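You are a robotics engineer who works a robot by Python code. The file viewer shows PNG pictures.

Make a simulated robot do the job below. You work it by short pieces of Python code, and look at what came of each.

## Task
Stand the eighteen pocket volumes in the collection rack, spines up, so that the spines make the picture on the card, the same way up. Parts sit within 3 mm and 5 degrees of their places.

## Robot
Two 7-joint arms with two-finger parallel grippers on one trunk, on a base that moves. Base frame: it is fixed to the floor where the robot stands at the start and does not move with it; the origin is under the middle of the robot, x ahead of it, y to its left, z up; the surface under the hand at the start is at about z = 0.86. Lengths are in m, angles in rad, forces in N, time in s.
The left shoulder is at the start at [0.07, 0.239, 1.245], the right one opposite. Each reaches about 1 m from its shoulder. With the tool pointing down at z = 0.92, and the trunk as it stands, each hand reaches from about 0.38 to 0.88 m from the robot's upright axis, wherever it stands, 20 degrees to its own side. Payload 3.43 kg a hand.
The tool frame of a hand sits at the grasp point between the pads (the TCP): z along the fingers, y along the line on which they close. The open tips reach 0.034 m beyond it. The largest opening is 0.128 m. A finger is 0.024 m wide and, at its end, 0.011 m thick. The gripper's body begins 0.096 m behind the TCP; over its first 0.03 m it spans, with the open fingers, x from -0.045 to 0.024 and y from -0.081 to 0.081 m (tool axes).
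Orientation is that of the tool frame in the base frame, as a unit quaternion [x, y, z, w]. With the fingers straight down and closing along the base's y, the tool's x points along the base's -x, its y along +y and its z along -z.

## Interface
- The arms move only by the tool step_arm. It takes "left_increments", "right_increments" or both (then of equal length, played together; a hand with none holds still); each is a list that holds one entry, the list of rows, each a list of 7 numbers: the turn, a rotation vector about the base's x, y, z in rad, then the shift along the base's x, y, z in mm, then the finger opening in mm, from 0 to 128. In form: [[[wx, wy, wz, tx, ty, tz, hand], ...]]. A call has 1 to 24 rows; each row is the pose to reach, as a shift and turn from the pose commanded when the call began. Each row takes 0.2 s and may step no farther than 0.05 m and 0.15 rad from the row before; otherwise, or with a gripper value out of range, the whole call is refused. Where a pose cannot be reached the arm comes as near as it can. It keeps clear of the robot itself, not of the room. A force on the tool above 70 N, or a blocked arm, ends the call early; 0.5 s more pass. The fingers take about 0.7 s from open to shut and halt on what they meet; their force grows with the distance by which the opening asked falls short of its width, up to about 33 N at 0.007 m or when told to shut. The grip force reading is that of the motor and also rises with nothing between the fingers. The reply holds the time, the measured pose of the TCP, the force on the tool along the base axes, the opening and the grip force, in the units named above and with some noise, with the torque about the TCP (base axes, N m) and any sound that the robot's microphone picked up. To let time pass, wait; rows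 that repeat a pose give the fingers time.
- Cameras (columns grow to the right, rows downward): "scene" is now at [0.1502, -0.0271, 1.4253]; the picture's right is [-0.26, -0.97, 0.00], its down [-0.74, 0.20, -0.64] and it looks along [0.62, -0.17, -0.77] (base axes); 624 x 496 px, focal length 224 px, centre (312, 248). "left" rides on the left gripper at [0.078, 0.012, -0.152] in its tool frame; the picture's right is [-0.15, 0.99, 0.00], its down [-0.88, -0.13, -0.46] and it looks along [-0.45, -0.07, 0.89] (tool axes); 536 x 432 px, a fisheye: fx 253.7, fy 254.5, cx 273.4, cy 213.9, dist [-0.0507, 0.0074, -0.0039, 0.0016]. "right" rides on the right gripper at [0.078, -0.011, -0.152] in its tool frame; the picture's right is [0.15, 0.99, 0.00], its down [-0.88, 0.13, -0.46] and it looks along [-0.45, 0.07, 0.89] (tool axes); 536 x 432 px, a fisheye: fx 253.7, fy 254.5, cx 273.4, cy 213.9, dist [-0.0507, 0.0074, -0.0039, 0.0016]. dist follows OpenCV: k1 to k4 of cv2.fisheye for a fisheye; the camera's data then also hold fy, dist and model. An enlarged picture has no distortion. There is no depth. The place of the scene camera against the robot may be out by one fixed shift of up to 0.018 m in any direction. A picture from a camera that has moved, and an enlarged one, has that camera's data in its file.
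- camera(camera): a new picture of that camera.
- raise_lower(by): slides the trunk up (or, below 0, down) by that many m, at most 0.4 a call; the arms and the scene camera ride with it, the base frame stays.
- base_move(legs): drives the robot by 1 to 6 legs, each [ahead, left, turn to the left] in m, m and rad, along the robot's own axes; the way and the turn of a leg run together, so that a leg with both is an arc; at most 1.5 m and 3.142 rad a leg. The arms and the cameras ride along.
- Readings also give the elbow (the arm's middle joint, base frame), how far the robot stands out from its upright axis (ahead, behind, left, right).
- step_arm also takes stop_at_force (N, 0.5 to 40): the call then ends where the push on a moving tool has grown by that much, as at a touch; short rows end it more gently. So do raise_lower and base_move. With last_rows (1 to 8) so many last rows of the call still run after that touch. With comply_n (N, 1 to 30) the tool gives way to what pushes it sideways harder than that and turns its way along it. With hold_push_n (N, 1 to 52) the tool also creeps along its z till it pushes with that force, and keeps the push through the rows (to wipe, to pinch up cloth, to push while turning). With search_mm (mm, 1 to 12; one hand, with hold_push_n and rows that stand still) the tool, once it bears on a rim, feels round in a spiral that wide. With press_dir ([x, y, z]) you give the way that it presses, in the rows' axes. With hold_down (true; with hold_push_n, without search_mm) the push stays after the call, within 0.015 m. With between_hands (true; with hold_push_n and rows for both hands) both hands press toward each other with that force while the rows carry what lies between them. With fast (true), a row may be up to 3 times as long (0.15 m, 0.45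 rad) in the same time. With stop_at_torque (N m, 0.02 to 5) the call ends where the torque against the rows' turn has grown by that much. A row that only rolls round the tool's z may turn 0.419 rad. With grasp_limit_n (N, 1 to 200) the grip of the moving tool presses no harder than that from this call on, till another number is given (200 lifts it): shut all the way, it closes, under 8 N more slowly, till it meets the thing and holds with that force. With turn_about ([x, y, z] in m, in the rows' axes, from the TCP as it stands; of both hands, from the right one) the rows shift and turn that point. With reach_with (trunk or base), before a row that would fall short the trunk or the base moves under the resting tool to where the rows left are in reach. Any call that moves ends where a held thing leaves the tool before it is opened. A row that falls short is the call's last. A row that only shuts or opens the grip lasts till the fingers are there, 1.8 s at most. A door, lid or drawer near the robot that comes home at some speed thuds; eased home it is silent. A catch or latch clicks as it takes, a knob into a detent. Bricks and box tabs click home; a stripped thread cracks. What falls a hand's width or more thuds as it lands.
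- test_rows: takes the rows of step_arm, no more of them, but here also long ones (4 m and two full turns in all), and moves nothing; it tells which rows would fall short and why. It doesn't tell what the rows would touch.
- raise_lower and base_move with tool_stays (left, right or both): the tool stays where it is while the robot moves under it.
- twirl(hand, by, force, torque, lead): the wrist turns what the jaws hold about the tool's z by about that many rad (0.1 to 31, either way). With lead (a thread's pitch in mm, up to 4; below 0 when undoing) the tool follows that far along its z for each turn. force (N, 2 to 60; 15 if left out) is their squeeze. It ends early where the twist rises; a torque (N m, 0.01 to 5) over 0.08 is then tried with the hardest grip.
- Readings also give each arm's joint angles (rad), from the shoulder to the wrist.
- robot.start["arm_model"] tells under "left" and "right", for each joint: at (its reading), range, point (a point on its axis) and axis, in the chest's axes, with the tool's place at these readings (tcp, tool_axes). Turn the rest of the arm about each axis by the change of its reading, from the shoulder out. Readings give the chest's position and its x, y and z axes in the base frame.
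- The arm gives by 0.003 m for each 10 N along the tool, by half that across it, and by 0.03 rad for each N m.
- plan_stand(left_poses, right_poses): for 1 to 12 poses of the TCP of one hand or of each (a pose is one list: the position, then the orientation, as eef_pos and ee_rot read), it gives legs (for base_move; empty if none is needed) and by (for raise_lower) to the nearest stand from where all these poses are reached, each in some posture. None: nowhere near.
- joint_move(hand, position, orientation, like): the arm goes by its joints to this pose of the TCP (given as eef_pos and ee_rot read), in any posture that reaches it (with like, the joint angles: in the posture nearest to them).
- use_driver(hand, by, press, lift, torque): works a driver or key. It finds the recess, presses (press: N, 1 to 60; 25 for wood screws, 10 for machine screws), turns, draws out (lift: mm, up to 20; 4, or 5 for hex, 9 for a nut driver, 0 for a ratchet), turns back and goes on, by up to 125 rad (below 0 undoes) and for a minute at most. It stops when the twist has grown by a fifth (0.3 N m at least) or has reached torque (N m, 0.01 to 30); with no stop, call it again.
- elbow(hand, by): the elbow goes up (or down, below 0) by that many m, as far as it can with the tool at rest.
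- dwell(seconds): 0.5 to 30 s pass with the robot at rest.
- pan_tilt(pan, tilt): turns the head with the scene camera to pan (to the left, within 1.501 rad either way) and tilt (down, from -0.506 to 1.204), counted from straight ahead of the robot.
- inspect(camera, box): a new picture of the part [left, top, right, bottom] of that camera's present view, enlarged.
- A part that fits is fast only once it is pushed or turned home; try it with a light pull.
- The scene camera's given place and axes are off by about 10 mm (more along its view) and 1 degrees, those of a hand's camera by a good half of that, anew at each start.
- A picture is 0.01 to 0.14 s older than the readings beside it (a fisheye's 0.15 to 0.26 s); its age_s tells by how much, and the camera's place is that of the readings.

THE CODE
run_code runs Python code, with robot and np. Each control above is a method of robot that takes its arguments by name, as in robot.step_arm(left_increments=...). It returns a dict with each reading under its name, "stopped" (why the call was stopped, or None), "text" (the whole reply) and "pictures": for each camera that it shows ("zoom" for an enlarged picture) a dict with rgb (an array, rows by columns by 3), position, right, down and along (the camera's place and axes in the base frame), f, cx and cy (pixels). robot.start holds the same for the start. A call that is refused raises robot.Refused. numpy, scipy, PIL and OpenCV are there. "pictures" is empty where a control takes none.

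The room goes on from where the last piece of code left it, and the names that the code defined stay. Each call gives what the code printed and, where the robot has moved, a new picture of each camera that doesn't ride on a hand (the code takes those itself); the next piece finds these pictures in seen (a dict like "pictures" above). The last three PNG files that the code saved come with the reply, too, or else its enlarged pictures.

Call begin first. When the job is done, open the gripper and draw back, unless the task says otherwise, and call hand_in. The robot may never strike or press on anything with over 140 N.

Request:
begin()

```text
The code runs in /workdir/runs/start0.
time: 0.0
left_eef_pos: [0.5701, 0.0974, 1.1939]
left_ee_rot: [-0.001, 1.0, 0.001, 0.0]
left_ft_force: [0.1, -0.3, -0.3]
left_ft_torque: [0.01, -0.01, -0.01]
left_opening: 0.1278
left_grip_force: 0.0
left_joint angles: [1.777, 0.468, -1.353, 1.742, -1.33, 1.841, -1.813]
left_elbow: [0.4574, 0.4036, 1.3325]
right_eef_pos: [0.4665, -0.38, 1.2097]
right_ee_rot: [0.0, 1.0, 0.001, -0.001]
right_ft_force: [-0.3, -0.3, 0.2]
right_ft_torque: [0.01, 0.01, 0.0]
right_opening: 0.128
right_grip_force: 0.0
right_joint angles: [-0.278, 2.297, 0.393, 2.039, 2.215, -1.299, 0.625]
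right_elbow: [0.1804, -0.5534, 1.5176]
trunk travel left (down, up): [-0.725, 0.215]
robot x, y, heading: [-0.0009, -0.0002, 0.002]
stands out: [0.617, 0.299, 0.477, 0.641]
chest position: [0.0037, -0.0012, 1.2448]
chest axes: [[1.0, 0.0, -0.0036], [0.0, 1.0, 0.0009], [0.0036, -0.0009, 1.0]]
head pan, tilt: [-0.264, 0.871]
at 0 s; pictures: scene
```

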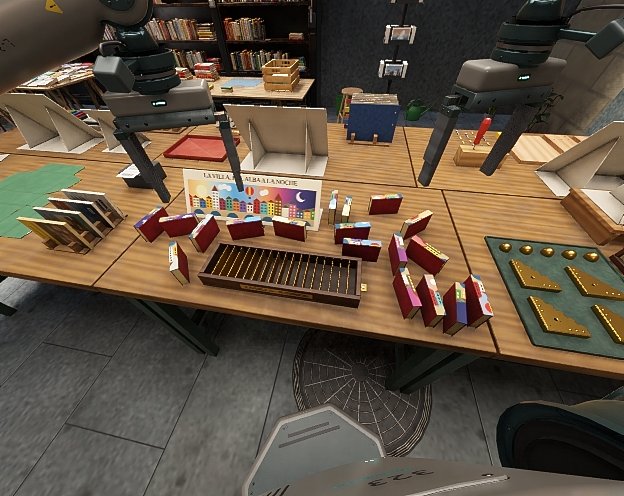

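```python
print(robot.start.keys())
print({k:v for k,v in robot.start['pictures']['scene'].items() if k!='rgb'})
print(robot.start['arm_model'])
from PIL import Image
r=robot.inspect(camera='scene', box=[120,150,330,320]); Image.fromarray(r['pictures']['zoom']['rgb']).save('a.png')
print({k:v for k,v in r['pictures']['zoom'].items() if k!='rgb'}, r['pictures']['zoom']['rgb'].shape)
r=robot.inspect(camera='scene', box=[310,170,510,345]); Image.fromarray(r['pictures']['zoom']['rgb']).save('b.png')
r=robot.inspect(camera='scene', box=[175,160,330,235]); Image.fromarray(r['pictures']['zoom']['rgb']).save('c.png')
print(r['text'])
```

```text
dict_keys(['stopped', 'text', 'time', 'left_eef_pos', 'left_ee_rot', 'left_ft_force', 'left_ft_torque', 'left_opening', 'left_grip_force', 'left_joint angles', 'left_elbow', 'right_eef_pos', 'right_ee_rot', 'right_ft_force', 'right_ft_torque', 'right_opening', 'right_grip_force', 'right_joint angles', 'right_elbow', 'trunk travel left (down, up)', 'robot x, y, heading', 'stands out', 'chest position', 'chest axes', 'head pan, tilt', 'pictures', 'arm_model'])
{'position': array([ 0.1502, -0.0271,  1.4253]), 'right': array([-2.611e-01, -9.653e-01,  1.000e-04]), 'down': array([-0.7405,  0.2003, -0.6416]), 'along': array([ 0.6193, -0.1676, -0.7671]), 'f': 223.7, 'cx': 312.0, 'cy': 248.0, 'age_s': 0.115}
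{'left': {'at': [1.77709, 0.46757, -1.35193, 1.74271, -1.33046, 1.84045, -1.8127], 'range': [[-1.15192, 2.96706], [-0.40143, 2.56563], [-2.56563, 2.56563], [0.03491, 2.51327], [-2.86234, 2.86234], [-2.00713, 2.00713], [-3.00197, 3.00197]], 'point': [[0.0655, 0.1645, 0.0004], [0.0655, 0.2406, 0.0004], [0.1777, 0.2986, 0.0242], [0.4521, 0.4053, 0.0898], [0.5071, 0.3142, 0.1264], [0.5597, 0.1001, 0.1879], [0.5601, 0.1001, 0.133]], 'axis': [[0.0, -1.0, 0.0009], [-0.2084, 0.0009, 0.978], [-0.8731, -0.4509, -0.1856], [0.2992, -0.1948, -0.9341], [-0.2301, 0.9353, -0.2687], [0.9706, 0.2404, 0.0058], [-0.0062, 0.0009, 1.0]], 'slides': [False, False, False, False, False, False, False], 'tcp': [0.5612, 0.0999, -0.048], 'tool_axes': [[-1.0, -0.001, -0.0062], [-0.001, 1.0, -0.0009], [0.0062, -0.0009, -1.0]]}, 'right': {'at': [-0.27716, 2.29633, 0.3927, 2.03802, 2.21535, -1.298, 0.62465], 'range': [[-1.15192, 2.96706], [-0.40143, 2.56563], [-2.56563, 2.56563], [0.03491, 2.51327], [-2.86234, 2.86234], [-2.00713, 2.00713], [-3.00197, 3.00197]], 'point': [[0.0655, -0.1621, 0.0008], [0.0655, -0.2383, 0.0008], [0.0885, -0.3344, 0.083], [0.1738, -0.5502, 0.2757], [0.2775, -0.5076, 0.2661], [0.4566, -0.3786, 0.2055], [0.457, -0.3787, 0.1505]], 'axis': [[0.0, -1.0, 0.0009], [-0.9628, 0.0003, 0.2701], [0.1793, -0.7475, 0.6396], [-0.1818, 0.6137, 0.7683], [0.7825, 0.5635, -0.265], [0.5853, -0.8108, 0.0041], [0.0061, -0.0006, -1.0]], 'slides': [False, False, False, False, False, False, False], 'tcp': [0.4581, -0.3788, -0.0305], 'tool_axes': [[-1.0, -0.0005, -0.0061], [-0.0005, 1.0, -0.0006], [0.0061, -0.0006, -1.0]]}}
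{'position': array([ 0.1502, -0.0271,  1.4253]), 'right': array([-2.611e-01, -9.653e-01,  1.000e-04]), 'down': array([-0.7405,  0.2003, -0.6416]), 'along': array([ 0.6193, -0.1676, -0.7671]), 'f': 652.8, 'cx': 565.8, 'cy': 285.9, 'age_s': 0.115} (496, 624, 3)
4.03 times; it has an f, cx and cy of its own
at 0 s; pictures: a.png, b.png, c.png
```

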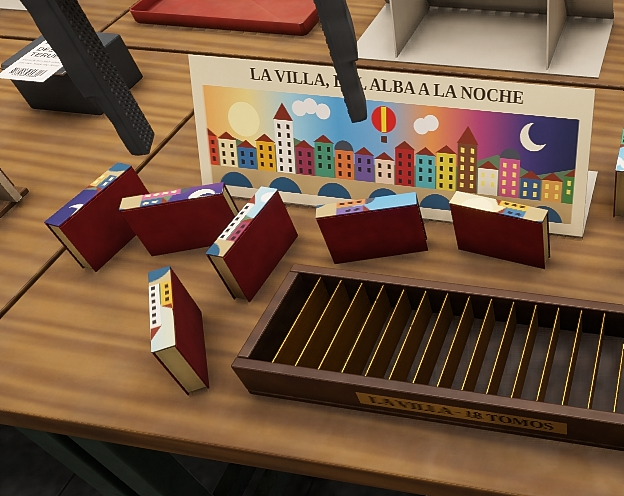

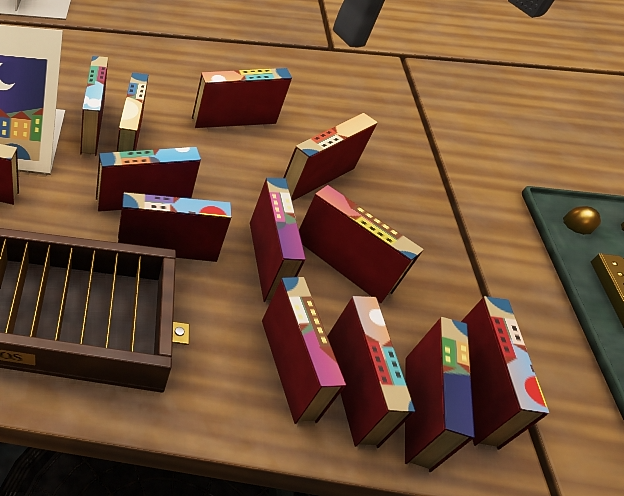

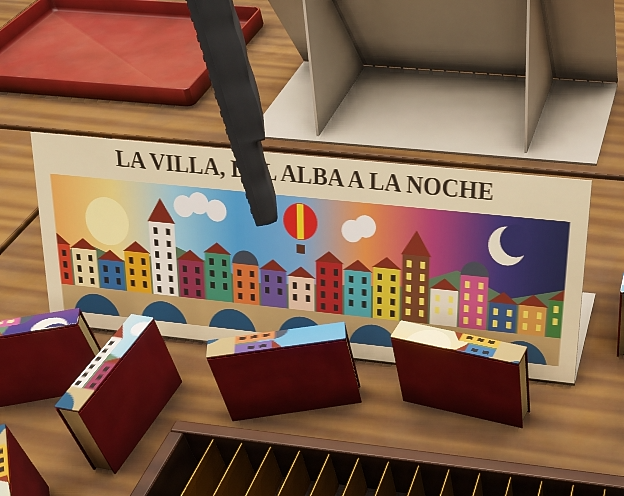

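```python
import cv2, time
from scipy.spatial.transform import Rotation as Rot
r=robot.camera(camera='left'); pl=r['pictures']['left']; Image.fromarray(pl['rgb']).save('a.png')
print({k:v for k,v in pl.items() if k!='rgb'})
print(r['text']); print(r.keys())
r=robot.camera(camera='right'); pr=r['pictures']['right']; Image.fromarray(pr['rgb']).save('b.png')
print({k:v for k,v in pr.items() if k!='rgb'})
```

```text
{'position': array([0.4921, 0.1088, 1.3454]), 'right': array([0.1442, 0.9896, 0.0016]), 'down': array([ 0.8808, -0.129 ,  0.4555]), 'along': array([ 0.4509, -0.0643, -0.8903]), 'f': 253.7, 'cx': 273.4, 'cy': 213.9, 'fy': 254.5, 'dist': array([-0.0507,  0.0074, -0.0039,  0.0016]), 'model': 'fisheye', 'age_s': 0.197}
taken
dict_keys(['stopped', 'text', 'taken', 'pictures'])
{'position': array([ 0.3887, -0.3931,  1.3621]), 'right': array([-0.1473,  0.989 ,  0.0014]), 'down': array([0.8816, 0.1307, 0.4536]), 'along': array([ 0.4485,  0.068 , -0.8912]), 'f': 253.7, 'cx': 273.4, 'cy': 213.9, 'fy': 254.5, 'dist': array([-0.0507,  0.0074, -0.0039,  0.0016]), 'model': 'fisheye', 'age_s': 0.218}
at 0 s; pictures: a.png, b.png
```

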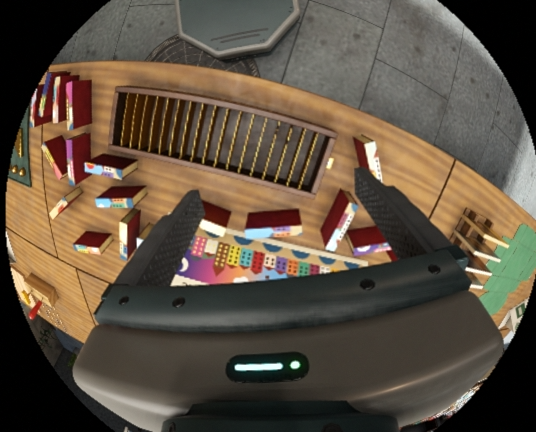

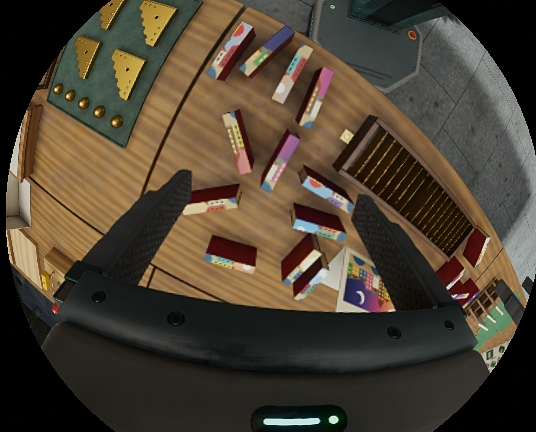

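```python
def proj(p, P):
    P=np.asarray(P,float); d=P-p['position']
    x=d@p['right']; y=d@p['down']; z=d@p['along']
    if p.get('model')=='fisheye':
        r=np.hypot(x,y); th=np.arctan2(r,z); k=p['dist']
        td=th*(1+k[0]*th**2+k[1]*th**4+k[2]*th**6+k[3]*th**8)
        s=td/np.maximum(r,1e-9)
        return np.stack([p['f']*x*s+p['cx'], p['fy']*y*s+p['cy']],-1)
    z=np.where(z>1e-3,z,1e-3)
    return np.stack([p['f']*x/z+p['cx'], p.get('fy',p['f'])*y/z+p['cy']],-1)
def ray(p, uv):
    uv=np.asarray(uv,float)
    x=(uv[...,0]-p['cx'])/p['f']; y=(uv[...,1]-p['cy'])/p.get('fy',p['f'])
    if p.get('model')=='fisheye':
        td=np.hypot(x,y); th=td.copy() if hasattr(td,'copy') else td; k=p['dist']
        for _ in range(15):
            th=td/(1+k[0]*th**2+k[1]*th**4+k[2]*th**6+k[3]*th**8)
        s=np.sin(th)/np.maximum(td,1e-9)
        x,y,z=x*s,y*s,np.cos(th)
    else: z=np.ones_like(x)
    d=x[...,None]*p['right']+y[...,None]*p['down']+z[...,None]*p['along']
    return d/np.linalg.norm(d,axis=-1,keepdims=True)
def hit(p,uv,z):
    d=ray(p,uv); t=(z-p['position'][2])/d[...,2]
    return p['position']+d*t[...,None]
def ortho(p,z,x0,x1,y0,y1,res=0.001,grid=0.05):
    # picture up = +x, left = +y
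    xs=np.arange(x1,x0,-res); ys=np.arange(y1,y0,-res)
    X,Y=np.meshgrid(xs,ys,indexing='ij')
    uv=proj(p,np.stack([X,Y,np.full_like(X,z)],-1)).astype(np.float32)
    im=cv2.remap(p['rgb'],uv[...,0],uv[...,1],cv2.INTER_CUBIC)
    im=np.ascontiguousarray(im)
    if grid:
        for x in np.arange(np.ceil(x0/grid)*grid,x1,grid):
            r=int(round((x1-x)/res)); cv2.line(im,(0,r),(12,r),(0,255,0),1); cv2.putText(im,'%.2f'%x,(14,r+4),0,0.4,(0,255,0),1)
            for y in np.arange(np.ceil(y0/grid)*grid,y1,grid):
                c=int(round((y1-y)/res)); cv2.drawMarker(im,(c,r),(0,255,0),cv2.MARKER_CROSS,5,1)
        for y in np.arange(np.ceil(y0/grid)*grid,y1,grid):
            c=int(round((y1-y)/res)); cv2.putText(im,'%.2f'%y,(c-16,12),0,0.4,(0,255,0),1)
    return im
def save(im,n): Image.fromarray(im).save(n)
ps=robot.start['pictures']['scene']
save(ortho(ps,0.92,0.3,0.85,-0.55,0.4),'a.png')
save(ortho(pl,0.92,0.3,0.85,-0.55,0.4),'b.png')
save(ortho(pr,0.92,0.3,0.85,-0.55,0.4),'c.png')
```

```text
at 0 s; pictures: a.png, b.png, c.png
```

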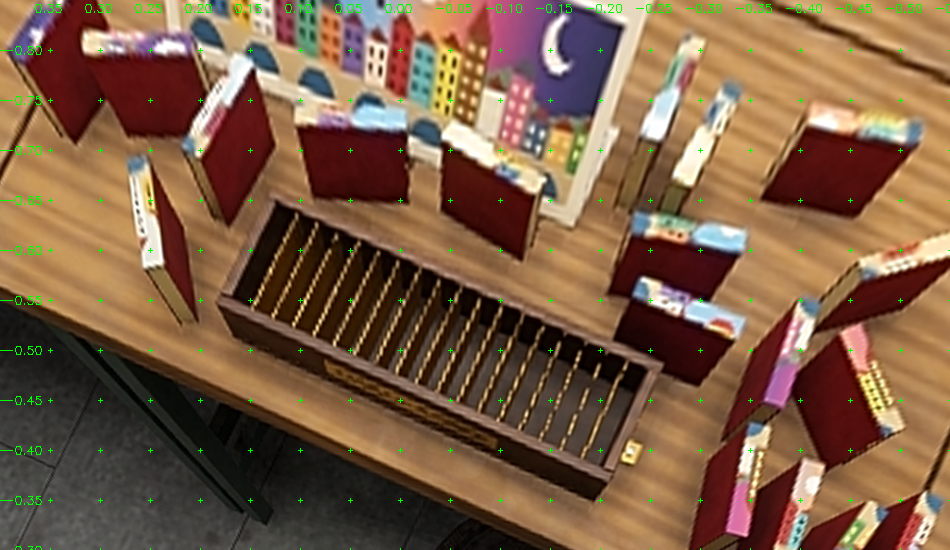

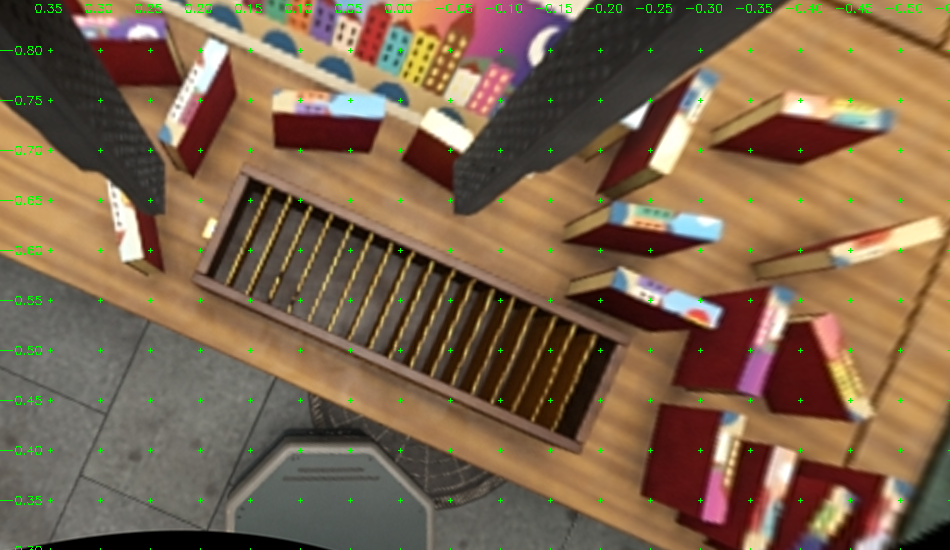

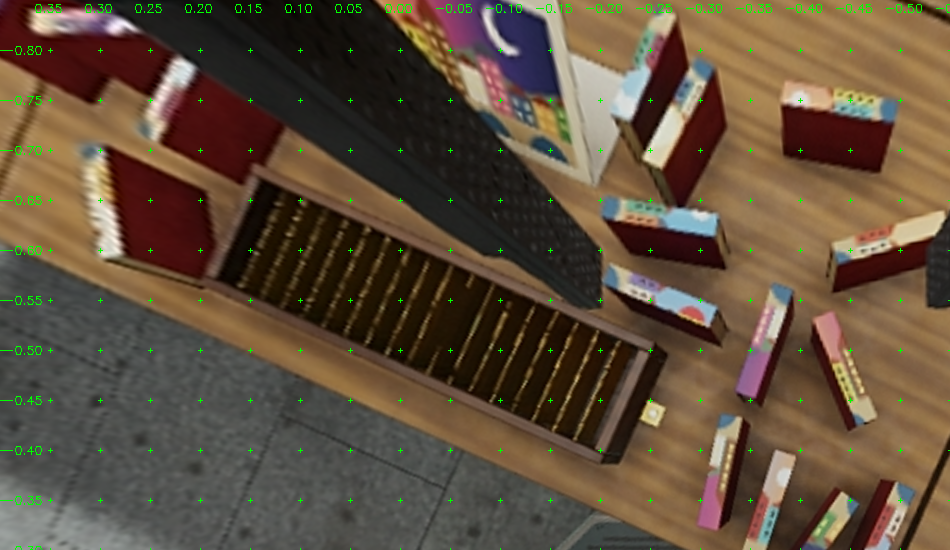

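```python
t0=time.time()
for i in range(4):
    r=robot.dwell(seconds=0.5)
    print(r['left_eef_pos'],r['left_ee_rot'],r['right_eef_pos'],r['right_ee_rot'],r['robot x, y, heading'],r['chest position'])
print(r['text'], time.time()-t0)
r=robot.inspect(camera='right', box=[200,10,350,140]); z=r['pictures']['zoom']; save(z['rgb'],'a.png'); print({k:v for k,v in z.items() if k!='rgb'}, z['rgb'].shape, r['text'])
r=robot.inspect(camera='left', box=[230,100,350,200]); z=r['pictures']['zoom']; save(z['rgb'],'b.png'); print({k:v for k,v in z.items() if k!='rgb'}, z['rgb'].shape, r['text'])
print(time.time()-t0)
```

```text
[0.5697, 0.0978, 1.194] [-0.001, 1.0, 0.001, 0.0] [0.4661, -0.3796, 1.2096] [0.0, 1.0, 0.001, -0.001] [-0.0009, -0.0002, 0.002] [0.0037, -0.0011, 1.2448]
[0.5698, 0.0978, 1.1941] [-0.001, 1.0, 0.001, 0.0] [0.4662, -0.3796, 1.2095] [0.0, 1.0, 0.001, -0.001] [-0.0009, -0.0002, 0.002] [0.0037, -0.0012, 1.2448]
[0.5698, 0.0978, 1.1941] [-0.001, 1.0, 0.001, 0.0] [0.4662, -0.3796, 1.2095] [0.0, 1.0, 0.001, -0.001] [-0.0009, -0.0002, 0.002] [0.0037, -0.0012, 1.2448]
[0.5698, 0.0978, 1.1941] [-0.001, 1.0, 0.001, 0.0] [0.4662, -0.3796, 1.2095] [0.0, 1.0, 0.001, -0.001] [-0.0009, -0.0002, 0.002] [0.0037, -0.0012, 1.2448]
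time: 2.0
left_eef_pos: [0.5698, 0.0978, 1.1941]
left_ee_rot: [-0.001, 1.0, 0.001, 0.0]
left_ft_force: [-0.3, -0.5, 0.0]
left_mean force: [0.4, -0.09, 0.26]
left_ft_torque: [0.01, 0.01, 0.0]
left_opening: 0.1278
left_grip_force: 0.0
left_joint angles: [1.777, 0.468, -1.353, 1.744, -1.33, 1.841, -1.812]
left_elbow: [0.4574, 0.4036, 1.3325]
right_eef_pos: [0.4662, -0.3796, 1.2095]
right_ee_rot: [0.0, 1.0, 0.001, -0.001]
right_ft_force: [-0.1, -0.2, -0.1]
right_mean force: [-0.17, -0.24, -0.13]
right_ft_torque: [0.02, 0.01, 0.01]
right_opening: 0.128
right_grip_force: 0.0
right_joint angles: [-0.278, 2.297, 0.393, 2.039, 2.217, -1.299, 0.625]
right_elbow: [0.1804, -0.5534, 1.5176]
trunk travel left (down, up): [-0.725, 0.215]
robot x, y, heading: [-0.0009, -0.0002, 0.002]
stands out: [0.617, 0.299, 0.477, 0.641]
chest position: [0.0037, -0.0012, 1.2448]
chest axes: [[1.0, 0.0, -0.0036], [0.0, 1.0, 0.0009], [0.0036, -0.0009, 1.0]]
head pan, tilt: [-0.264, 0.871] 1.009350061416626
{'position': array([ 0.3885, -0.3929,  1.362 ]), 'right': array([-0.1474,  0.989 ,  0.0025]), 'down': array([0.8821, 0.1303, 0.4528]), 'along': array([ 0.4476,  0.0689, -0.8916]), 'f': 628.4, 'cx': 261.5, 'cy': 724.4, 'age_s': 0.217} (536, 536, 3) 2.48 times; it has an f, cx and cy of its own
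{'position': array([0.492 , 0.1091, 1.3457]), 'right': array([0.1441, 0.9896, 0.0024]), 'down': array([ 0.8813, -0.1294,  0.4544]), 'along': array([ 0.45  , -0.0635, -0.8908]), 'f': 1013.1, 'cx': 190.2, 'cy': 551.7, 'age_s': 0.196} (536, 536, 3) 3.99 times; it has an f, cx and cy of its own
3.812819004058838
at 2 s; pictures: scene, a.png, b.png
```

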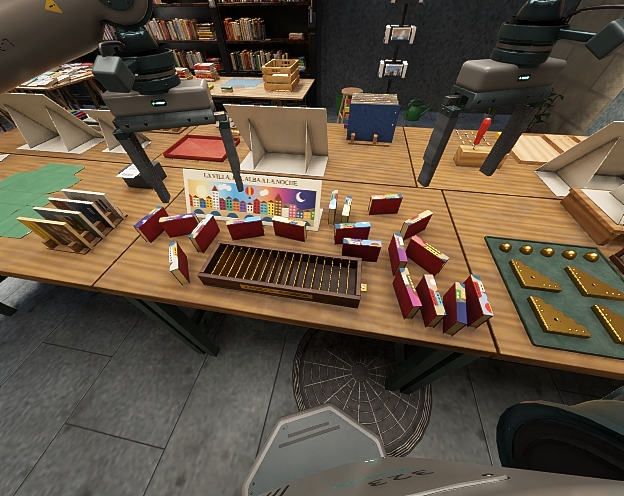

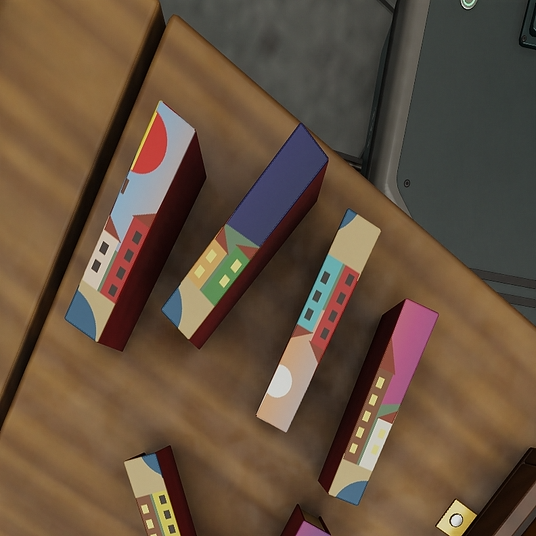

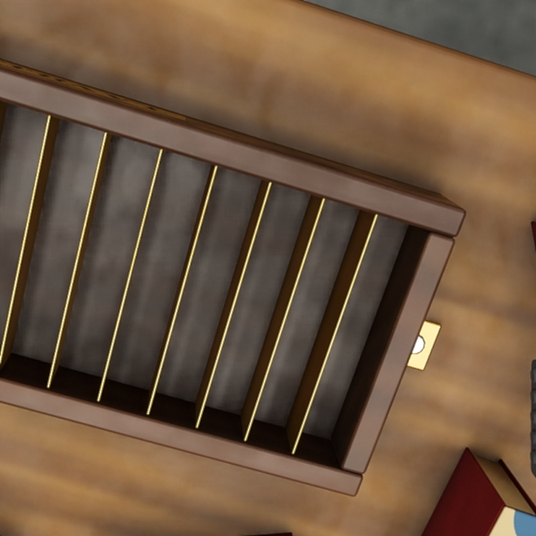

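```python
from scipy.spatial.transform import Slerp
S={'r':robot.dwell(seconds=0.5)}
OPEN={'left':128,'right':128}
def upd(r):
    if 'left_eef_pos' in r: S['r']=r
    return r
def pose(h):
    r=S['r']; return np.array(r[h+'_eef_pos']), Rot.from_quat(r[h+'_ee_rot'])
R0=Rot.from_quat([0,1,0,0])
def Ry(psi_deg,tilt=0,roll=0):
    # tilt>0: about tool y so the camera looks more straight down
    return Rot.from_euler('z',psi_deg,degrees=True)*Rot.from_euler('y',tilt,degrees=True)*Rot.from_euler('x',roll,degrees=True)*R0
def yaw_of(R):
    y=R.apply([0,1,0]); return np.degrees(np.arctan2(-y[0],y[1]))
def mkrows(h,pos,R=None,op=None,step=0.03,astep=0.12,dyaw=None,hold=0,ease=True):
    p0,Rc=pose(h)
    pos=p0 if pos is None else np.array(pos,float)
    R=Rc if R is None else R
    op=OPEN[h] if op is None else op
    rv=(R*Rc.inv()).as_rotvec()
    d=pos-p0
    n=max(1,int(np.ceil(max(np.linalg.norm(d)/step,np.linalg.norm(rv)/astep))))
    return p0,Rc,pos,R,op,rv,d,n
def move(h,pos=None,R=None,op=None,step=0.03,astep=0.12,hold=1,quiet=True,**kw):
    for it in range(6):
        p0,Rc,pos,R,op,rv,d,n=mkrows(h,pos,R,op,step,astep)
        m=min(n,24-hold)
        rows=[list(rv*(i+1)/n)+list(d*1000*(i+1)/n)+[op] for i in range(m)]
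        if m==n: rows+= [rows[-1]]*hold
        r=upd(robot.step_arm(**{h+'_increments':[[[float(v) for v in x] for x in rows]]},**kw))
        OPEN[h]=op
        if r['stopped']: print('STOPPED',r['stopped']); return r
        if m==n: break
    p,Rn=pose(h); e=np.linalg.norm(p-pos); ea=np.degrees((R*Rn.inv()).magnitude())
    if e>0.003 or ea>1.5 or not quiet: print('move err %.1f mm %.2f deg'%(e*1000,ea), np.round((p-pos)*1000,1))
    return r
def test(h,pos,R,op=128):
    p0,Rc,pos,R,op,rv,d,n=mkrows(h,pos,R,op,0.05,0.15)
    n=min(n,24)
    rows=[[float(v) for v in list(rv*(i+1)/n)+list(d*1000*(i+1)/n)+[op]] for i in range(n)]
    return robot.test_rows(**{h+'_increments':[rows]})
def snap(h): return robot.camera(camera=h)['pictures'][h]
def zoom(h,P,half,full=None):
    full=snap(h) if full is None else full
    u,v=proj(full,P); W,H=(536,432) if h!='scene' else (624,496)
    u=np.clip(u,half,W-half); v=np.clip(v,half,H-half)
    z=robot.inspect(camera=h,box=[int(u-half),int(v-half),int(u+half),int(v+half)])['pictures']['zoom']; z['hand']=h
    return z
print(test('right',[0.47,-0.38,1.10],Ry(0))['text'])
r=move('right',[0.47,-0.38,1.12],Ry(0),quiet=False); print(r['text'])
f=snap('right'); save(f['rgb'],'a.png')
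z=zoom('right',[0.42,-0.38,0.93],90,f); save(z['rgb'],'b.png')
```

```text
every row is in reach
move err 1.6 mm 0.11 deg [ 0.  -1.5 -0.5]
time: 4.5
left_eef_pos: [0.5697, 0.0978, 1.1941]
left_ee_rot: [-0.001, 1.0, 0.001, 0.0]
left_ft_force: [-0.3, -1.2, 0.1]
left_ft_torque: [0.0, 0.01, 0.0]
left_opening: 0.1278
left_grip_force: 0.0
left_joint angles: [1.777, 0.468, -1.351, 1.744, -1.328, 1.841, -1.812]
left_elbow: [0.4574, 0.4036, 1.3325]
right_eef_pos: [0.47, -0.3815, 1.1195]
right_ee_rot: [0.0, 1.0, 0.0, 0.001]
right_ft_force: [-0.1, -0.1, -0.3]
right_ft_torque: [0.04, -0.01, 0.01]
right_opening: 0.128
right_grip_force: 0.2
right_joint angles: [-0.412, 2.274, 0.332, 2.133, 2.056, -1.108, 0.712]
right_elbow: [0.2113, -0.5606, 1.4958]
right joints allow a turn about the tool's z of: [2.443, -3.84]
trunk travel left (down, up): [-0.725, 0.215]
robot x, y, heading: [-0.0009, -0.0002, 0.002]
stands out: [0.617, 0.299, 0.477, 0.649]
chest position: [0.0038, -0.0012, 1.2448]
chest axes: [[1.0, 0.0, -0.0037], [0.0, 1.0, 0.0009], [0.0037, -0.0009, 1.0]]
head pan, tilt: [-0.264, 0.871]
at 5 s; pictures: scene, a.png, b.png
```

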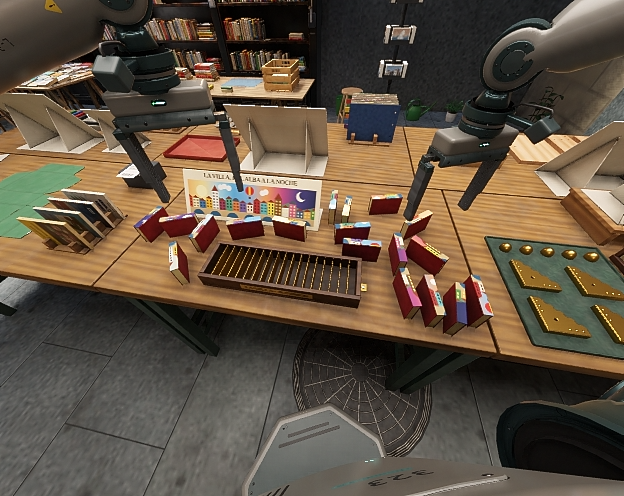

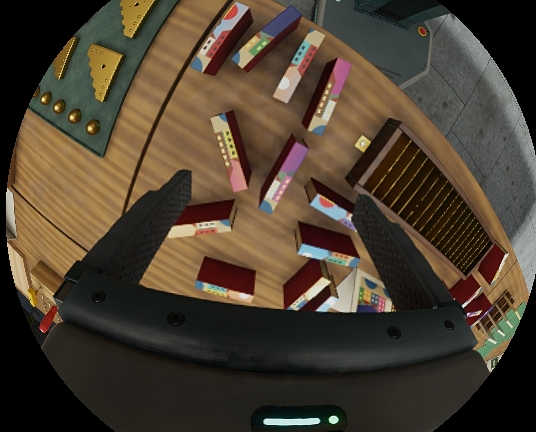

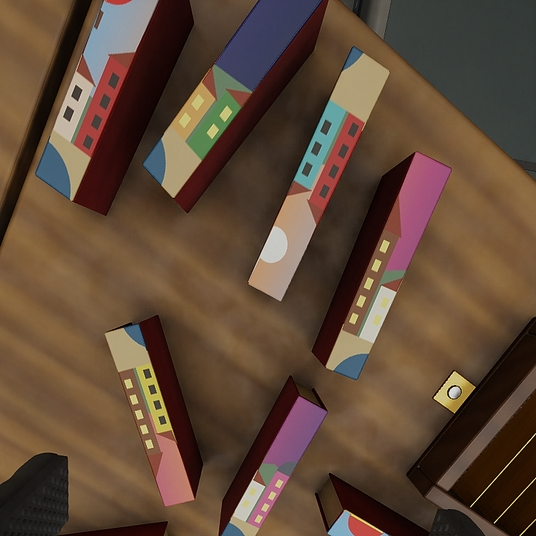

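```python
def settle(t=0.5): return upd(robot.dwell(seconds=t))
def u2(psi): return np.array([np.cos(np.radians(psi)),np.sin(np.radians(psi)),0])
calR=[]
T=np.array([0.46,-0.37,0.93])
views=[(0,0,1.12,0.04,0),(0,0,1.06,0.0,0),(0,20,1.08,0.06,0),(-45,0,1.08,0.04,0.05),(-90,0,1.08,0.03,0),(-114,0,1.12,0.0,-0.04),(-60,15,1.08,0.05,-0.05),(0,0,1.10,-0.04,0.06),(45,0,1.08,0.04,-0.05),(66,0,1.06,0.02,0),(110,0,1.1,0.04,0.04),(160,0,1.08,0.02,0),(90,15,1.1,0.06,0),(20,0,1.12,0.02,0)]
for psi,tilt,zz,a,b in views:
    P=T+a*u2(psi)+b*u2(psi+90); P[2]=zz
    t=test('right',P,Ry(psi,tilt))['text']
    if 'every row' not in t: print(psi,t); continue
    move('right',P,Ry(psi,tilt)); settle()
    z=zoom('right',T,90); z['tool']=pose('right'); calR.append(z)
    print(psi,tilt,np.round(z['along'],2),S['r']['right_joint angles'])
ims=[cv2.resize(ortho(z,0.93,0.31,0.61,-0.52,-0.22,0.001,0),(300,300)) for z in calR]
while len(ims)%5: ims.append(np.zeros_like(ims[0]))
save(np.vstack([np.hstack(ims[i:i+5]) for i in range(0,len(ims),5)]),'a.png')
```

```text
0 0 [ 0.45  0.07 -0.89] [-0.49, 2.33, 0.386, 2.054, 2.093, -1.094, 0.691]
0 0 [ 0.45  0.07 -0.89] [-0.513, 2.288, 0.291, 2.213, 1.927, -0.965, 0.826]
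0 20 [ 0.12  0.07 -0.99] [-0.812, 2.402, 0.538, 1.754, 2.276, -1.37, 0.529]
-45 0 [ 0.36 -0.27 -0.89] [-0.637, 2.334, 0.447, 2.012, 2.023, -1.052, 1.513]
-90 0 [ 0.06 -0.45 -0.89] [-0.419, 2.295, 0.192, 2.169, 2.004, -0.977, 2.264]
-114 0 [-0.13 -0.44 -0.89] [-0.29, 2.423, 0.171, 2.286, 2.14, -0.925, 2.723]
-60 15 [ 0.16 -0.14 -0.98] [-0.401, 2.007, 0.262, 1.998, 2.155, -1.26, 1.482]
0 0 [ 0.45  0.06 -0.89] [-0.529, 2.251, 0.553, 2.353, 1.943, -1.119, 1.056]
45 0 [ 0.27  0.37 -0.89] [-0.737, 2.192, 0.635, 2.002, 1.913, -1.211, -0.009]
66 0 [ 0.12  0.44 -0.89] [-0.721, 2.138, 0.648, 2.206, 1.822, -1.206, -0.195]
110 0 [-0.21  0.4  -0.89] [-0.609, 2.025, 0.724, 2.365, 1.869, -1.351, -0.876]
160 0 [-0.45  0.09 -0.89] [-0.721, 2.019, 0.757, 2.26, 1.819, -1.351, -1.826]
move err 3.7 mm 0.36 deg [ 0.8  3.6 -0.3]
90 15 [-0.07  0.2  -0.98] [-0.723, 2.41, 0.728, 2.255, 1.85, -1.319, -0.374]
move err 3.6 mm 0.18 deg [-0.4 -3.5 -0.3]
20 0 [ 0.4   0.22 -0.89] [-0.548, 2.182, 0.564, 2.124, 1.979, -1.246, 0.469]
at 39 s; pictures: scene, a.png
```

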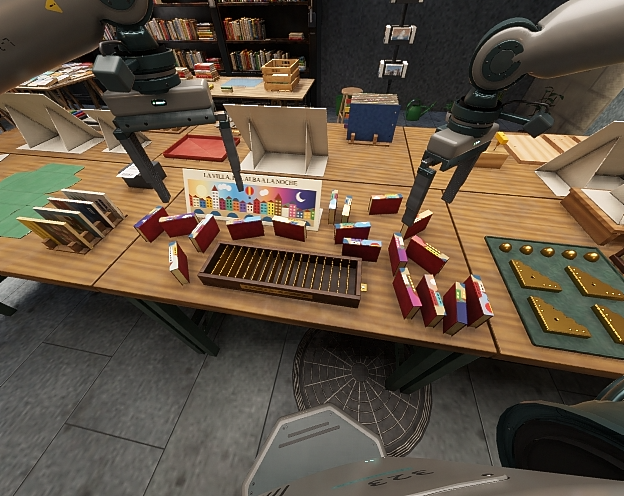

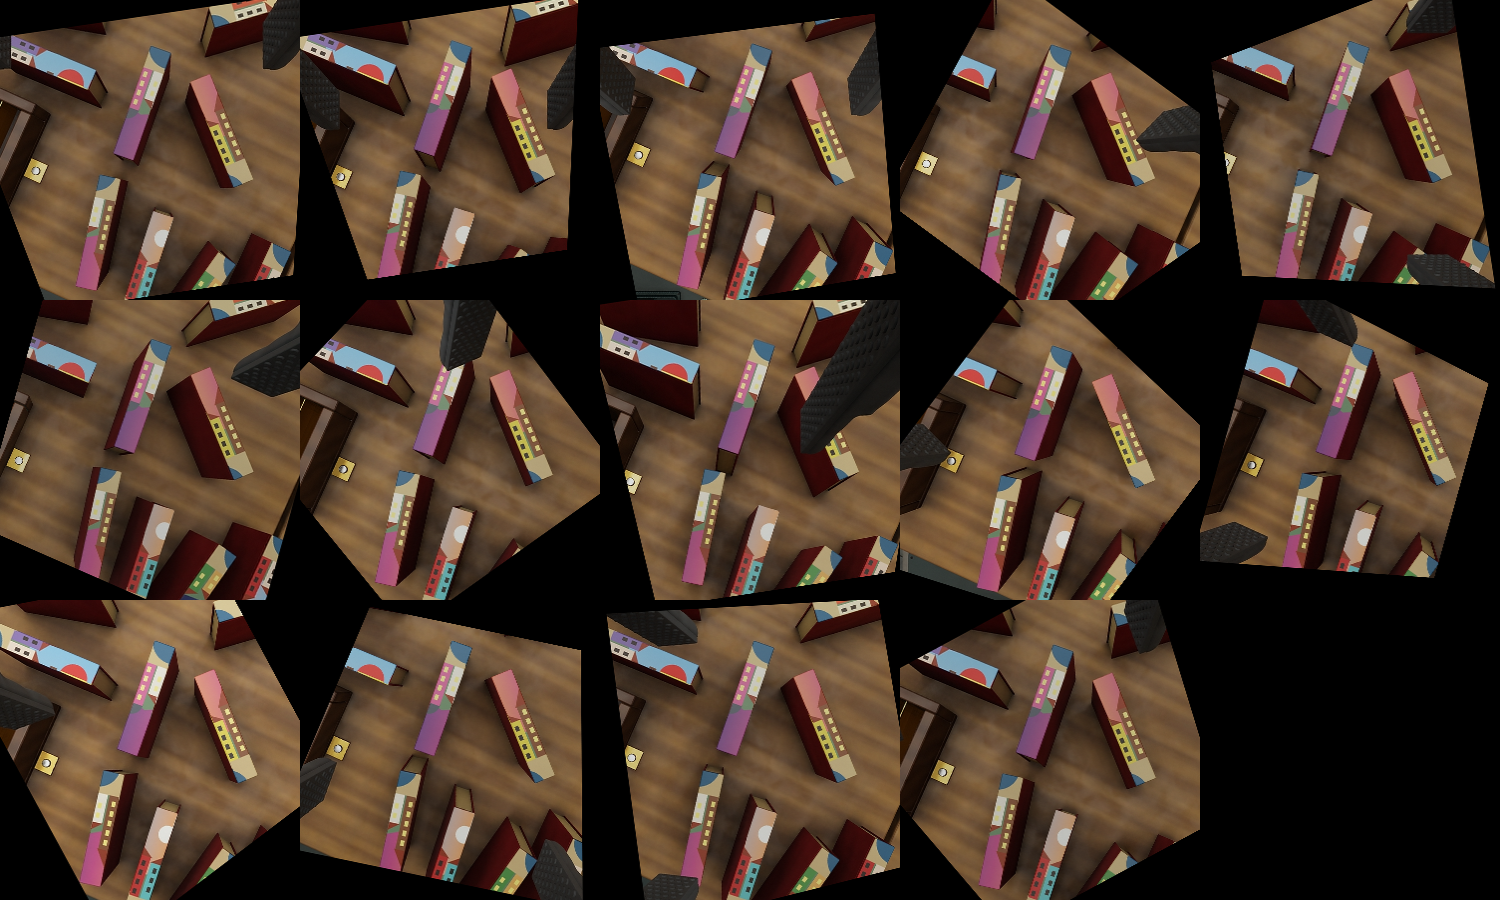

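```python
from scipy.optimize import least_squares
def track(views,ref,z0,box,res=0.0004):
    x0,x1,y0,y1=box
    O=[ortho(v,z0,x0,x1,y0,y1,res,0) for v in views]
    G=[cv2.cvtColor(o,cv2.COLOR_RGB2GRAY) for o in O]
    sift=cv2.SIFT_create(3000,contrastThreshold=0.02)
    kr,dr=sift.detectAndCompute(G[ref],None)
    bf=cv2.BFMatcher()
    pts=cv2.goodFeaturesToTrack(G[ref],250,0.03,9,mask=cv2.erode((G[ref]>0).astype(np.uint8),np.ones((35,35),np.uint8))).reshape(-1,2).round().astype(int)
    obs=[]; w=10; s=4
    for i,g in enumerate(G):
        if i==ref: Hm=np.eye(3)
        else:
            k,d=sift.detectAndCompute(g,None)
            ms=[m for m,n in bf.knnMatch(dr,d,k=2) if m.distance<0.8*n.distance and np.hypot(*(np.array(kr[m.queryIdx].pt)-k[m.trainIdx].pt))<0.02/res]
            a=np.float32([kr[m.queryIdx].pt for m in ms]); b=np.float32([k[m.trainIdx].pt for m in ms])
            A,inl=cv2.estimateAffine2D(a,b,method=cv2.RANSAC,ransacReprojThreshold=2.0); Hm=np.vstack([A,[0,0,1]])
        Wp=cv2.warpPerspective(O[i],Hm,O[i].shape[1::-1],flags=cv2.WARP_INVERSE_MAP|cv2.INTER_CUBIC)
        c=0
        for j,(u,v) in enumerate(pts):
            if min(u,v)<w+s or v+w+s+1>g.shape[0] or u+w+s+1>g.shape[1]: continue
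            t=O[ref][v-w:v+w+1,u-w:u+w+1]; im=Wp[v-w-s:v+w+s+1,u-w-s:u+w+s+1]
            m=cv2.matchTemplate(im,t,cv2.TM_CCOEFF_NORMED); _,mx,_,(a_,b_)=cv2.minMaxLoc(m)
            if mx<0.93 or a_ in (0,2*s) or b_ in (0,2*s): continue
            dx=0.5*(m[b_,a_-1]-m[b_,a_+1])/(m[b_,a_-1]-2*mx+m[b_,a_+1]); dy=0.5*(m[b_-1,a_]-m[b_+1,a_])/(m[b_-1,a_]-2*mx+m[b_+1,a_])
            q=Hm@np.array([u+a_-s+dx,v+b_-s+dy,1]); P=np.array([x1-q[1]*res,y1-q[0]*res,z0])
            obs.append((i,j,*proj(views[i],P))); c+=1
    obs=np.array(obs); 
    cnt=np.bincount(obs[:,1].astype(int)); keep=np.where(cnt>=max(4,len(views)//2))[0]
    obs=obs[np.isin(obs[:,1],keep)]; obs[:,1]=np.searchsorted(keep,obs[:,1])
    P0=np.array([[x1-pts[j][1]*res,y1-pts[j][0]*res,z0] for j in keep])
    return obs,P0
def corr(p,c):
    q=dict(p); M=np.stack([p['right'],p['down'],p['along']],1)
    U,_,Vt=np.linalg.svd(M); M=U@Vt
    q['position']=p['position']+M@c[:3]; M2=M@Rot.from_rotvec(c[3:6]).as_matrix()
    q['right'],q['down'],q['along']=M2.T
    return q
def triang(ps_,uvs):
    A=np.zeros((3,3)); b=np.zeros(3)
    for p,uv in zip(ps_,uvs):
        d=ray(p,np.array(uv,float)); M=np.eye(3)-np.outer(d,d); A+=M; b+=M@p['position']
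    return np.linalg.solve(A,b)
def ba(sets):
    def f(c,ret=False):
        out=[];PP=[]
        for views,obs,P0 in sets:
            vs=[corr(v,c) for v in views]; I=obs[:,0].astype(int); J=obs[:,1].astype(int)
            D=np.zeros((len(obs),3)); C=np.array([v['position'] for v in vs])[I]
            for i,v in enumerate(vs): D[I==i]=ray(v,obs[I==i,2:])
            M=np.eye(3)-D[:,:,None]*D[:,None,:]
            A=np.zeros((len(P0),3,3)); b=np.zeros((len(P0),3)); np.add.at(A,J,M); np.add.at(b,J,(M@C[:,:,None])[...,0])
            P=np.linalg.solve(A,b[...,None])[...,0]
            out.append((M@(P[J]-C)[:,:,None])[...,0]*1000); PP.append(P)
        if ret: return out,PP
        return np.concatenate(out).ravel()
    s=least_squares(f,np.zeros(6),loss='soft_l1',f_scale=0.3,x_scale=[1e-3]*3+[3e-3]*3)
    return s.x,f
obsR,PR0=track(calR,2,0.93,(0.31,0.61,-0.52,-0.22))
print(len(obsR),len(PR0))
cR,f=ba([(calR,obsR,PR0)])
print(cR[:3]*1000,np.degrees(cR[3:]),'rms before',f(np.zeros(6)).std(),'after',f(cR).std())
e,P=f(cR,True)
for i in range(len(calR)): print(i,(obsR[:,0]==i).sum(),np.round(e[0][obsR[:,0]==i].mean(0),2),np.round(e[0][obsR[:,0]==i].std(0),2))
print(np.round(np.percentile(P[0][:,2],[5,25,50,75,95]),4))
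```

```text
1244 100
[-0.75605643 -4.86527845 15.28445691] [-0.39440018  0.07068082 -0.01384948] rms before 1.5891452931906536 after 0.6681457465366694
0 98 [ 0.35 -1.09 -0.02] [0.21 0.21 0.2 ]
1 79 [-0.75  0.11 -0.27] [0.26 0.08 0.21]
2 100 [ 0.26  0.18 -0.  ] [0.21 0.12 0.07]
3 87 [-0.76 -0.1   0.07] [0.2  0.18 0.17]
4 84 [-0.43 -0.6   0.12] [0.18 0.16 0.1 ]
5 93 [-1.04 -0.19  0.09] [0.22 0.19 0.23]
6 84 [1.05 0.67 0.23] [0.18 0.18 0.3 ]
7 79 [-1.17  0.76 -0.51] [0.39 0.59 0.32]
8 90 [-0.04  0.49  0.09] [0.13 0.19 0.08]
9 77 [0.71 0.2  0.14] [0.21 0.26 0.17]
10 94 [1.94 0.35 0.01] [0.27 0.23 0.45]
11 88 [ 0.6  -1.21 -0.12] [0.17 0.18 0.26]
12 97 [-1.04 -0.23  0.07] [0.2  0.12 0.22]
13 94 [0.17 0.82 0.05] [0.21 0.11 0.12]
[0.9302 0.9311 0.9316 0.9319 0.9325]
at 39 s; pictures: none, as the robot has not moved
```

```python
fing={}
for op in [128,100,60,20,0]:
    move('right',op=op,hold=3); settle()
    z=robot.inspect(camera='right',box=[173,120,373,320])['pictures']['zoom']; z['tool']=pose('right'); z['op']=S['r']['right_opening']; fing[op]=z
    print(op,z['op'],z['f'],z['cx'],z['cy'])
move('right',op=128,hold=3)
save(np.hstack([fing[128]['rgb'],fing[100]['rgb'],fing[60]['rgb']]),'a.png')
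save(np.hstack([fing[20]['rgb'],fing[0]['rgb']]),'b.png')
```

```text
128 0.128 590.9 269.0 249.4
100 0.0999 590.9 269.0 249.4
60 0.0601 590.9 269.0 249.4
20 0.0201 590.9 269.0 249.4
0 0.0 590.9 269.0 249.4
at 48 s; pictures: scene, a.png, b.png
```

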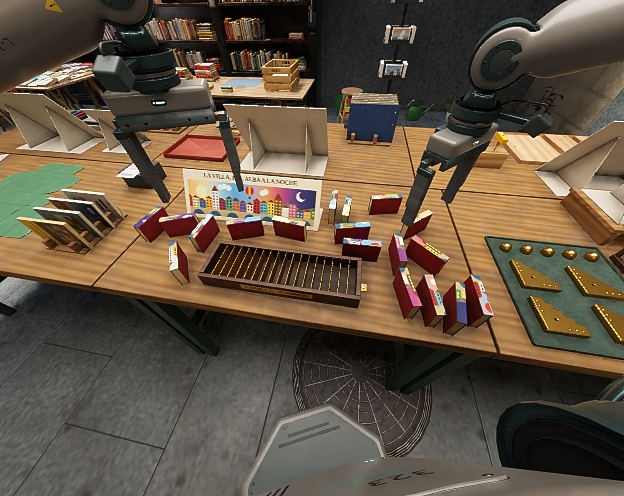

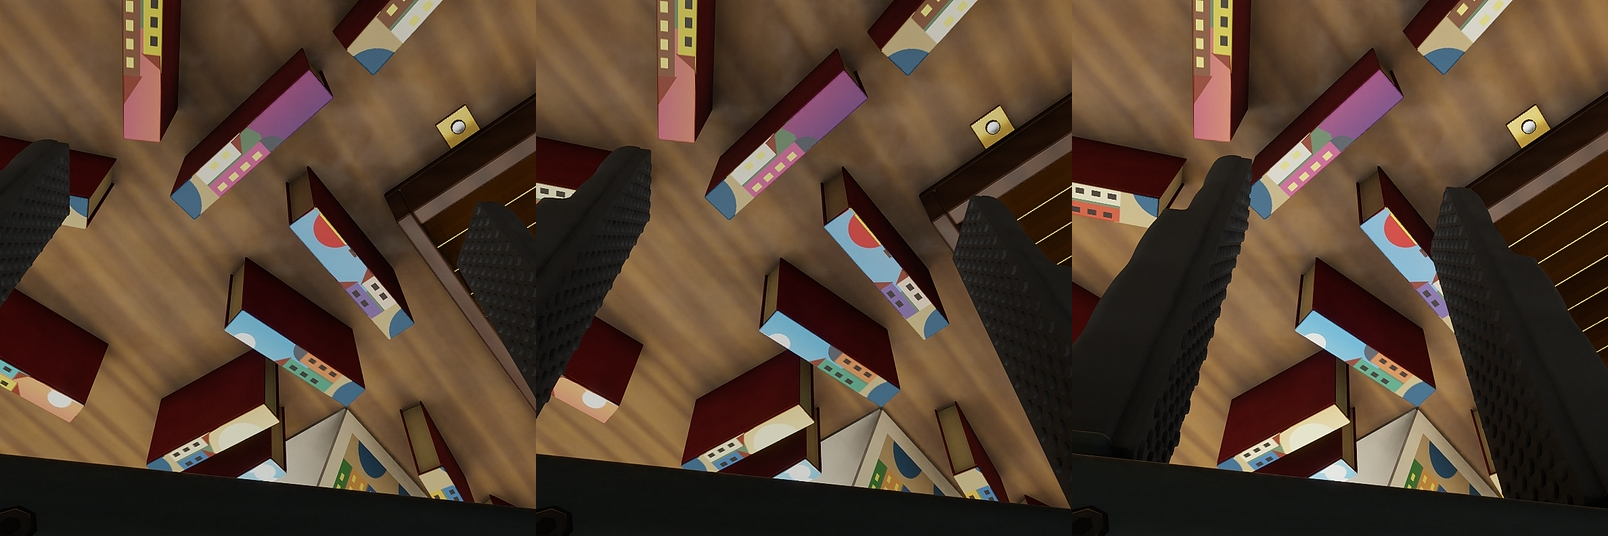

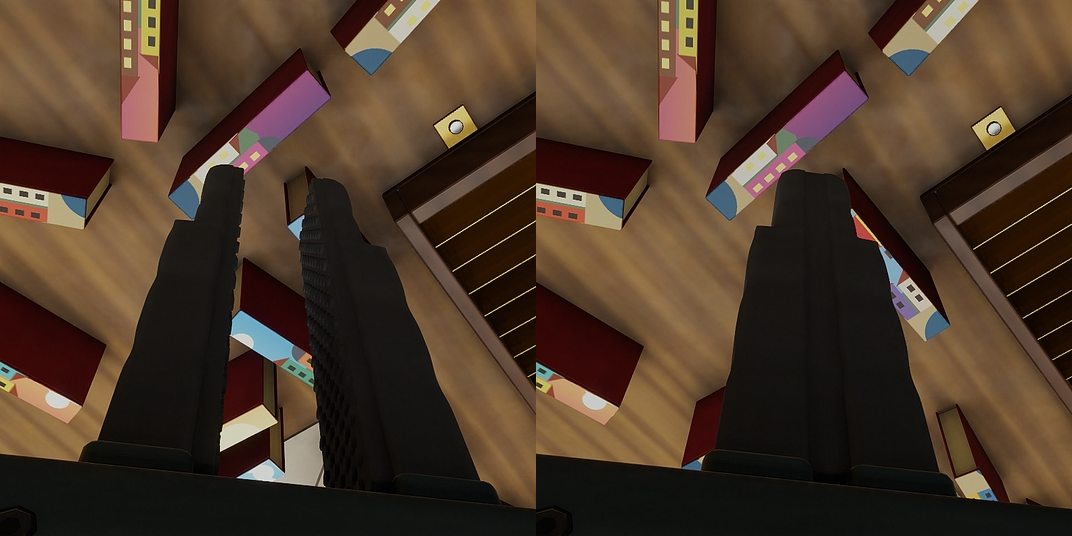

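```python
def intool(p):
    t,R=p['tool']; q=dict(p); Ri=R.inv()
    q['position']=Ri.apply(p['position']-t)
    for k in ('right','down','along'): q[k]=Ri.apply(p[k])
    return q
ob={128:((69,143),(476,202)),100:((115,149),(435,196)),60:((179,158),(375,187)),20:((243,167),(312,178))}
for c in (np.zeros(6),cR):
  for side,sg in ((0,-1),(1,1)):
    cams=[];uv=[]
    for op in ob:
        q=intool(corr(fing[op],c)); q['position']=q['position']-np.array([0,sg*fing[op]['op']/2,0]); cams.append(q); uv.append(ob[op][side])
    P=triang(cams,uv); print(np.round(P*1000,1),[np.round(proj(q,P)-u,1) for q,u in zip(cams,uv)])
print(intool(fing[0])['position'], intool(corr(fing[0],cR))['position'])
```

```text
[15.9 -1.8 26.8] [array([-1.7,  1.5]), array([1.6, 3.1]), array([ 0.3, -2.1]), array([-0.2, -2.4])]
[16.8 -0.  22.2] [array([-0.5,  1.1]), array([0.2, 2.4]), array([-0.1, -1.9]), array([ 0.4, -1.7])]
[12.  -1.7 42.3] [array([-1.7,  1.4]), array([1.6, 3.2]), array([ 0.3, -2.1]), array([-0.2, -2.4])]
[13.  -0.  37.5] [array([-0.5,  1.1]), array([0.2, 2.5]), array([-0.1, -1.9]), array([ 0.4, -1.7])]
[ 0.07811744 -0.01255073 -0.15125182] [ 0.07535713 -0.01292484 -0.13543734]
at 48 s; pictures: none, as the robot has not moved
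```

```python
move('right',[0.655,-0.40,1.10],Ry(0),op=0); settle()
f=snap('right'); save(ortho(corr(f,cR),0.87,0.5,0.85,-0.6,-0.2),'a.png')
move('right',[0.655,-0.40,0.99],Ry(0),op=0); settle()
f=snap('right'); save(f['rgb'],'b.png')
```

```text
at 53 s; pictures: scene, a.png, b.png
```

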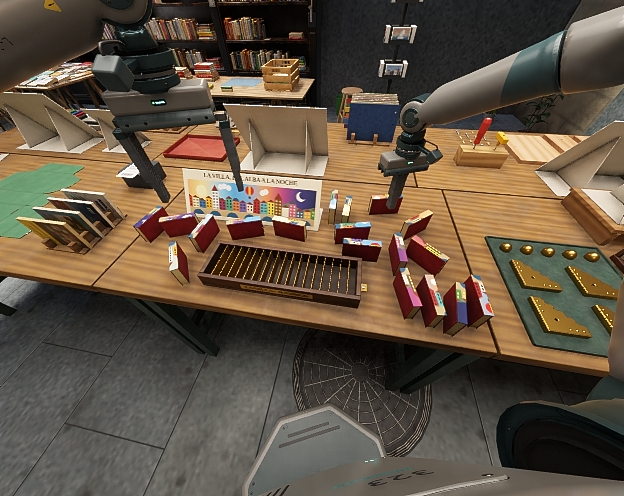

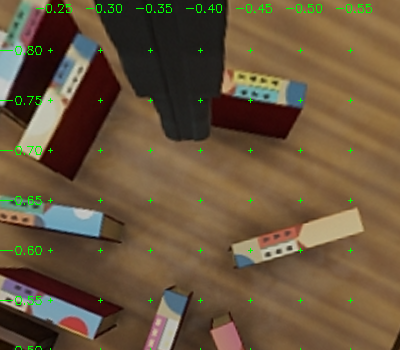

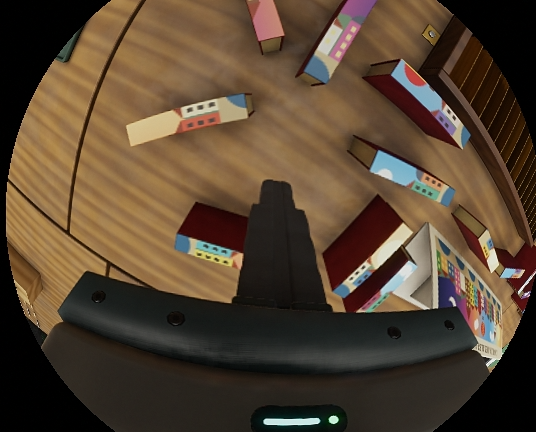

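```python
move('right',[0.655,-0.39,0.915],Ry(0),op=0); settle()
def touch(h,dz,F=3,step=0.002,**kw):
    n=int(np.ceil(abs(dz)/step)); n=min(n,24)
    rows=[[0,0,0,0,0,dz*1000*(i+1)/n,OPEN[h]] for i in range(n)]
    return upd(robot.step_arm(**{h+'_increments':[rows]},stop_at_force=F,**kw))
r=touch('right',-0.035,3,0.0015); print(r['stopped'],r['right_eef_pos'],r['right_ft_force'])
r=settle(); print(r['right_eef_pos'],r['right_mean force'])
move('right',[0.655,-0.39,1.10],Ry(0),op=0); move('right',op=128,hold=3)
```

```text
None [0.6525, -0.3906, 0.8938] [0.7, -0.1, 1.5]
[0.6525, -0.3906, 0.8938] [1.11, -0.26, 1.73]
at 63 s; pictures: scene
```

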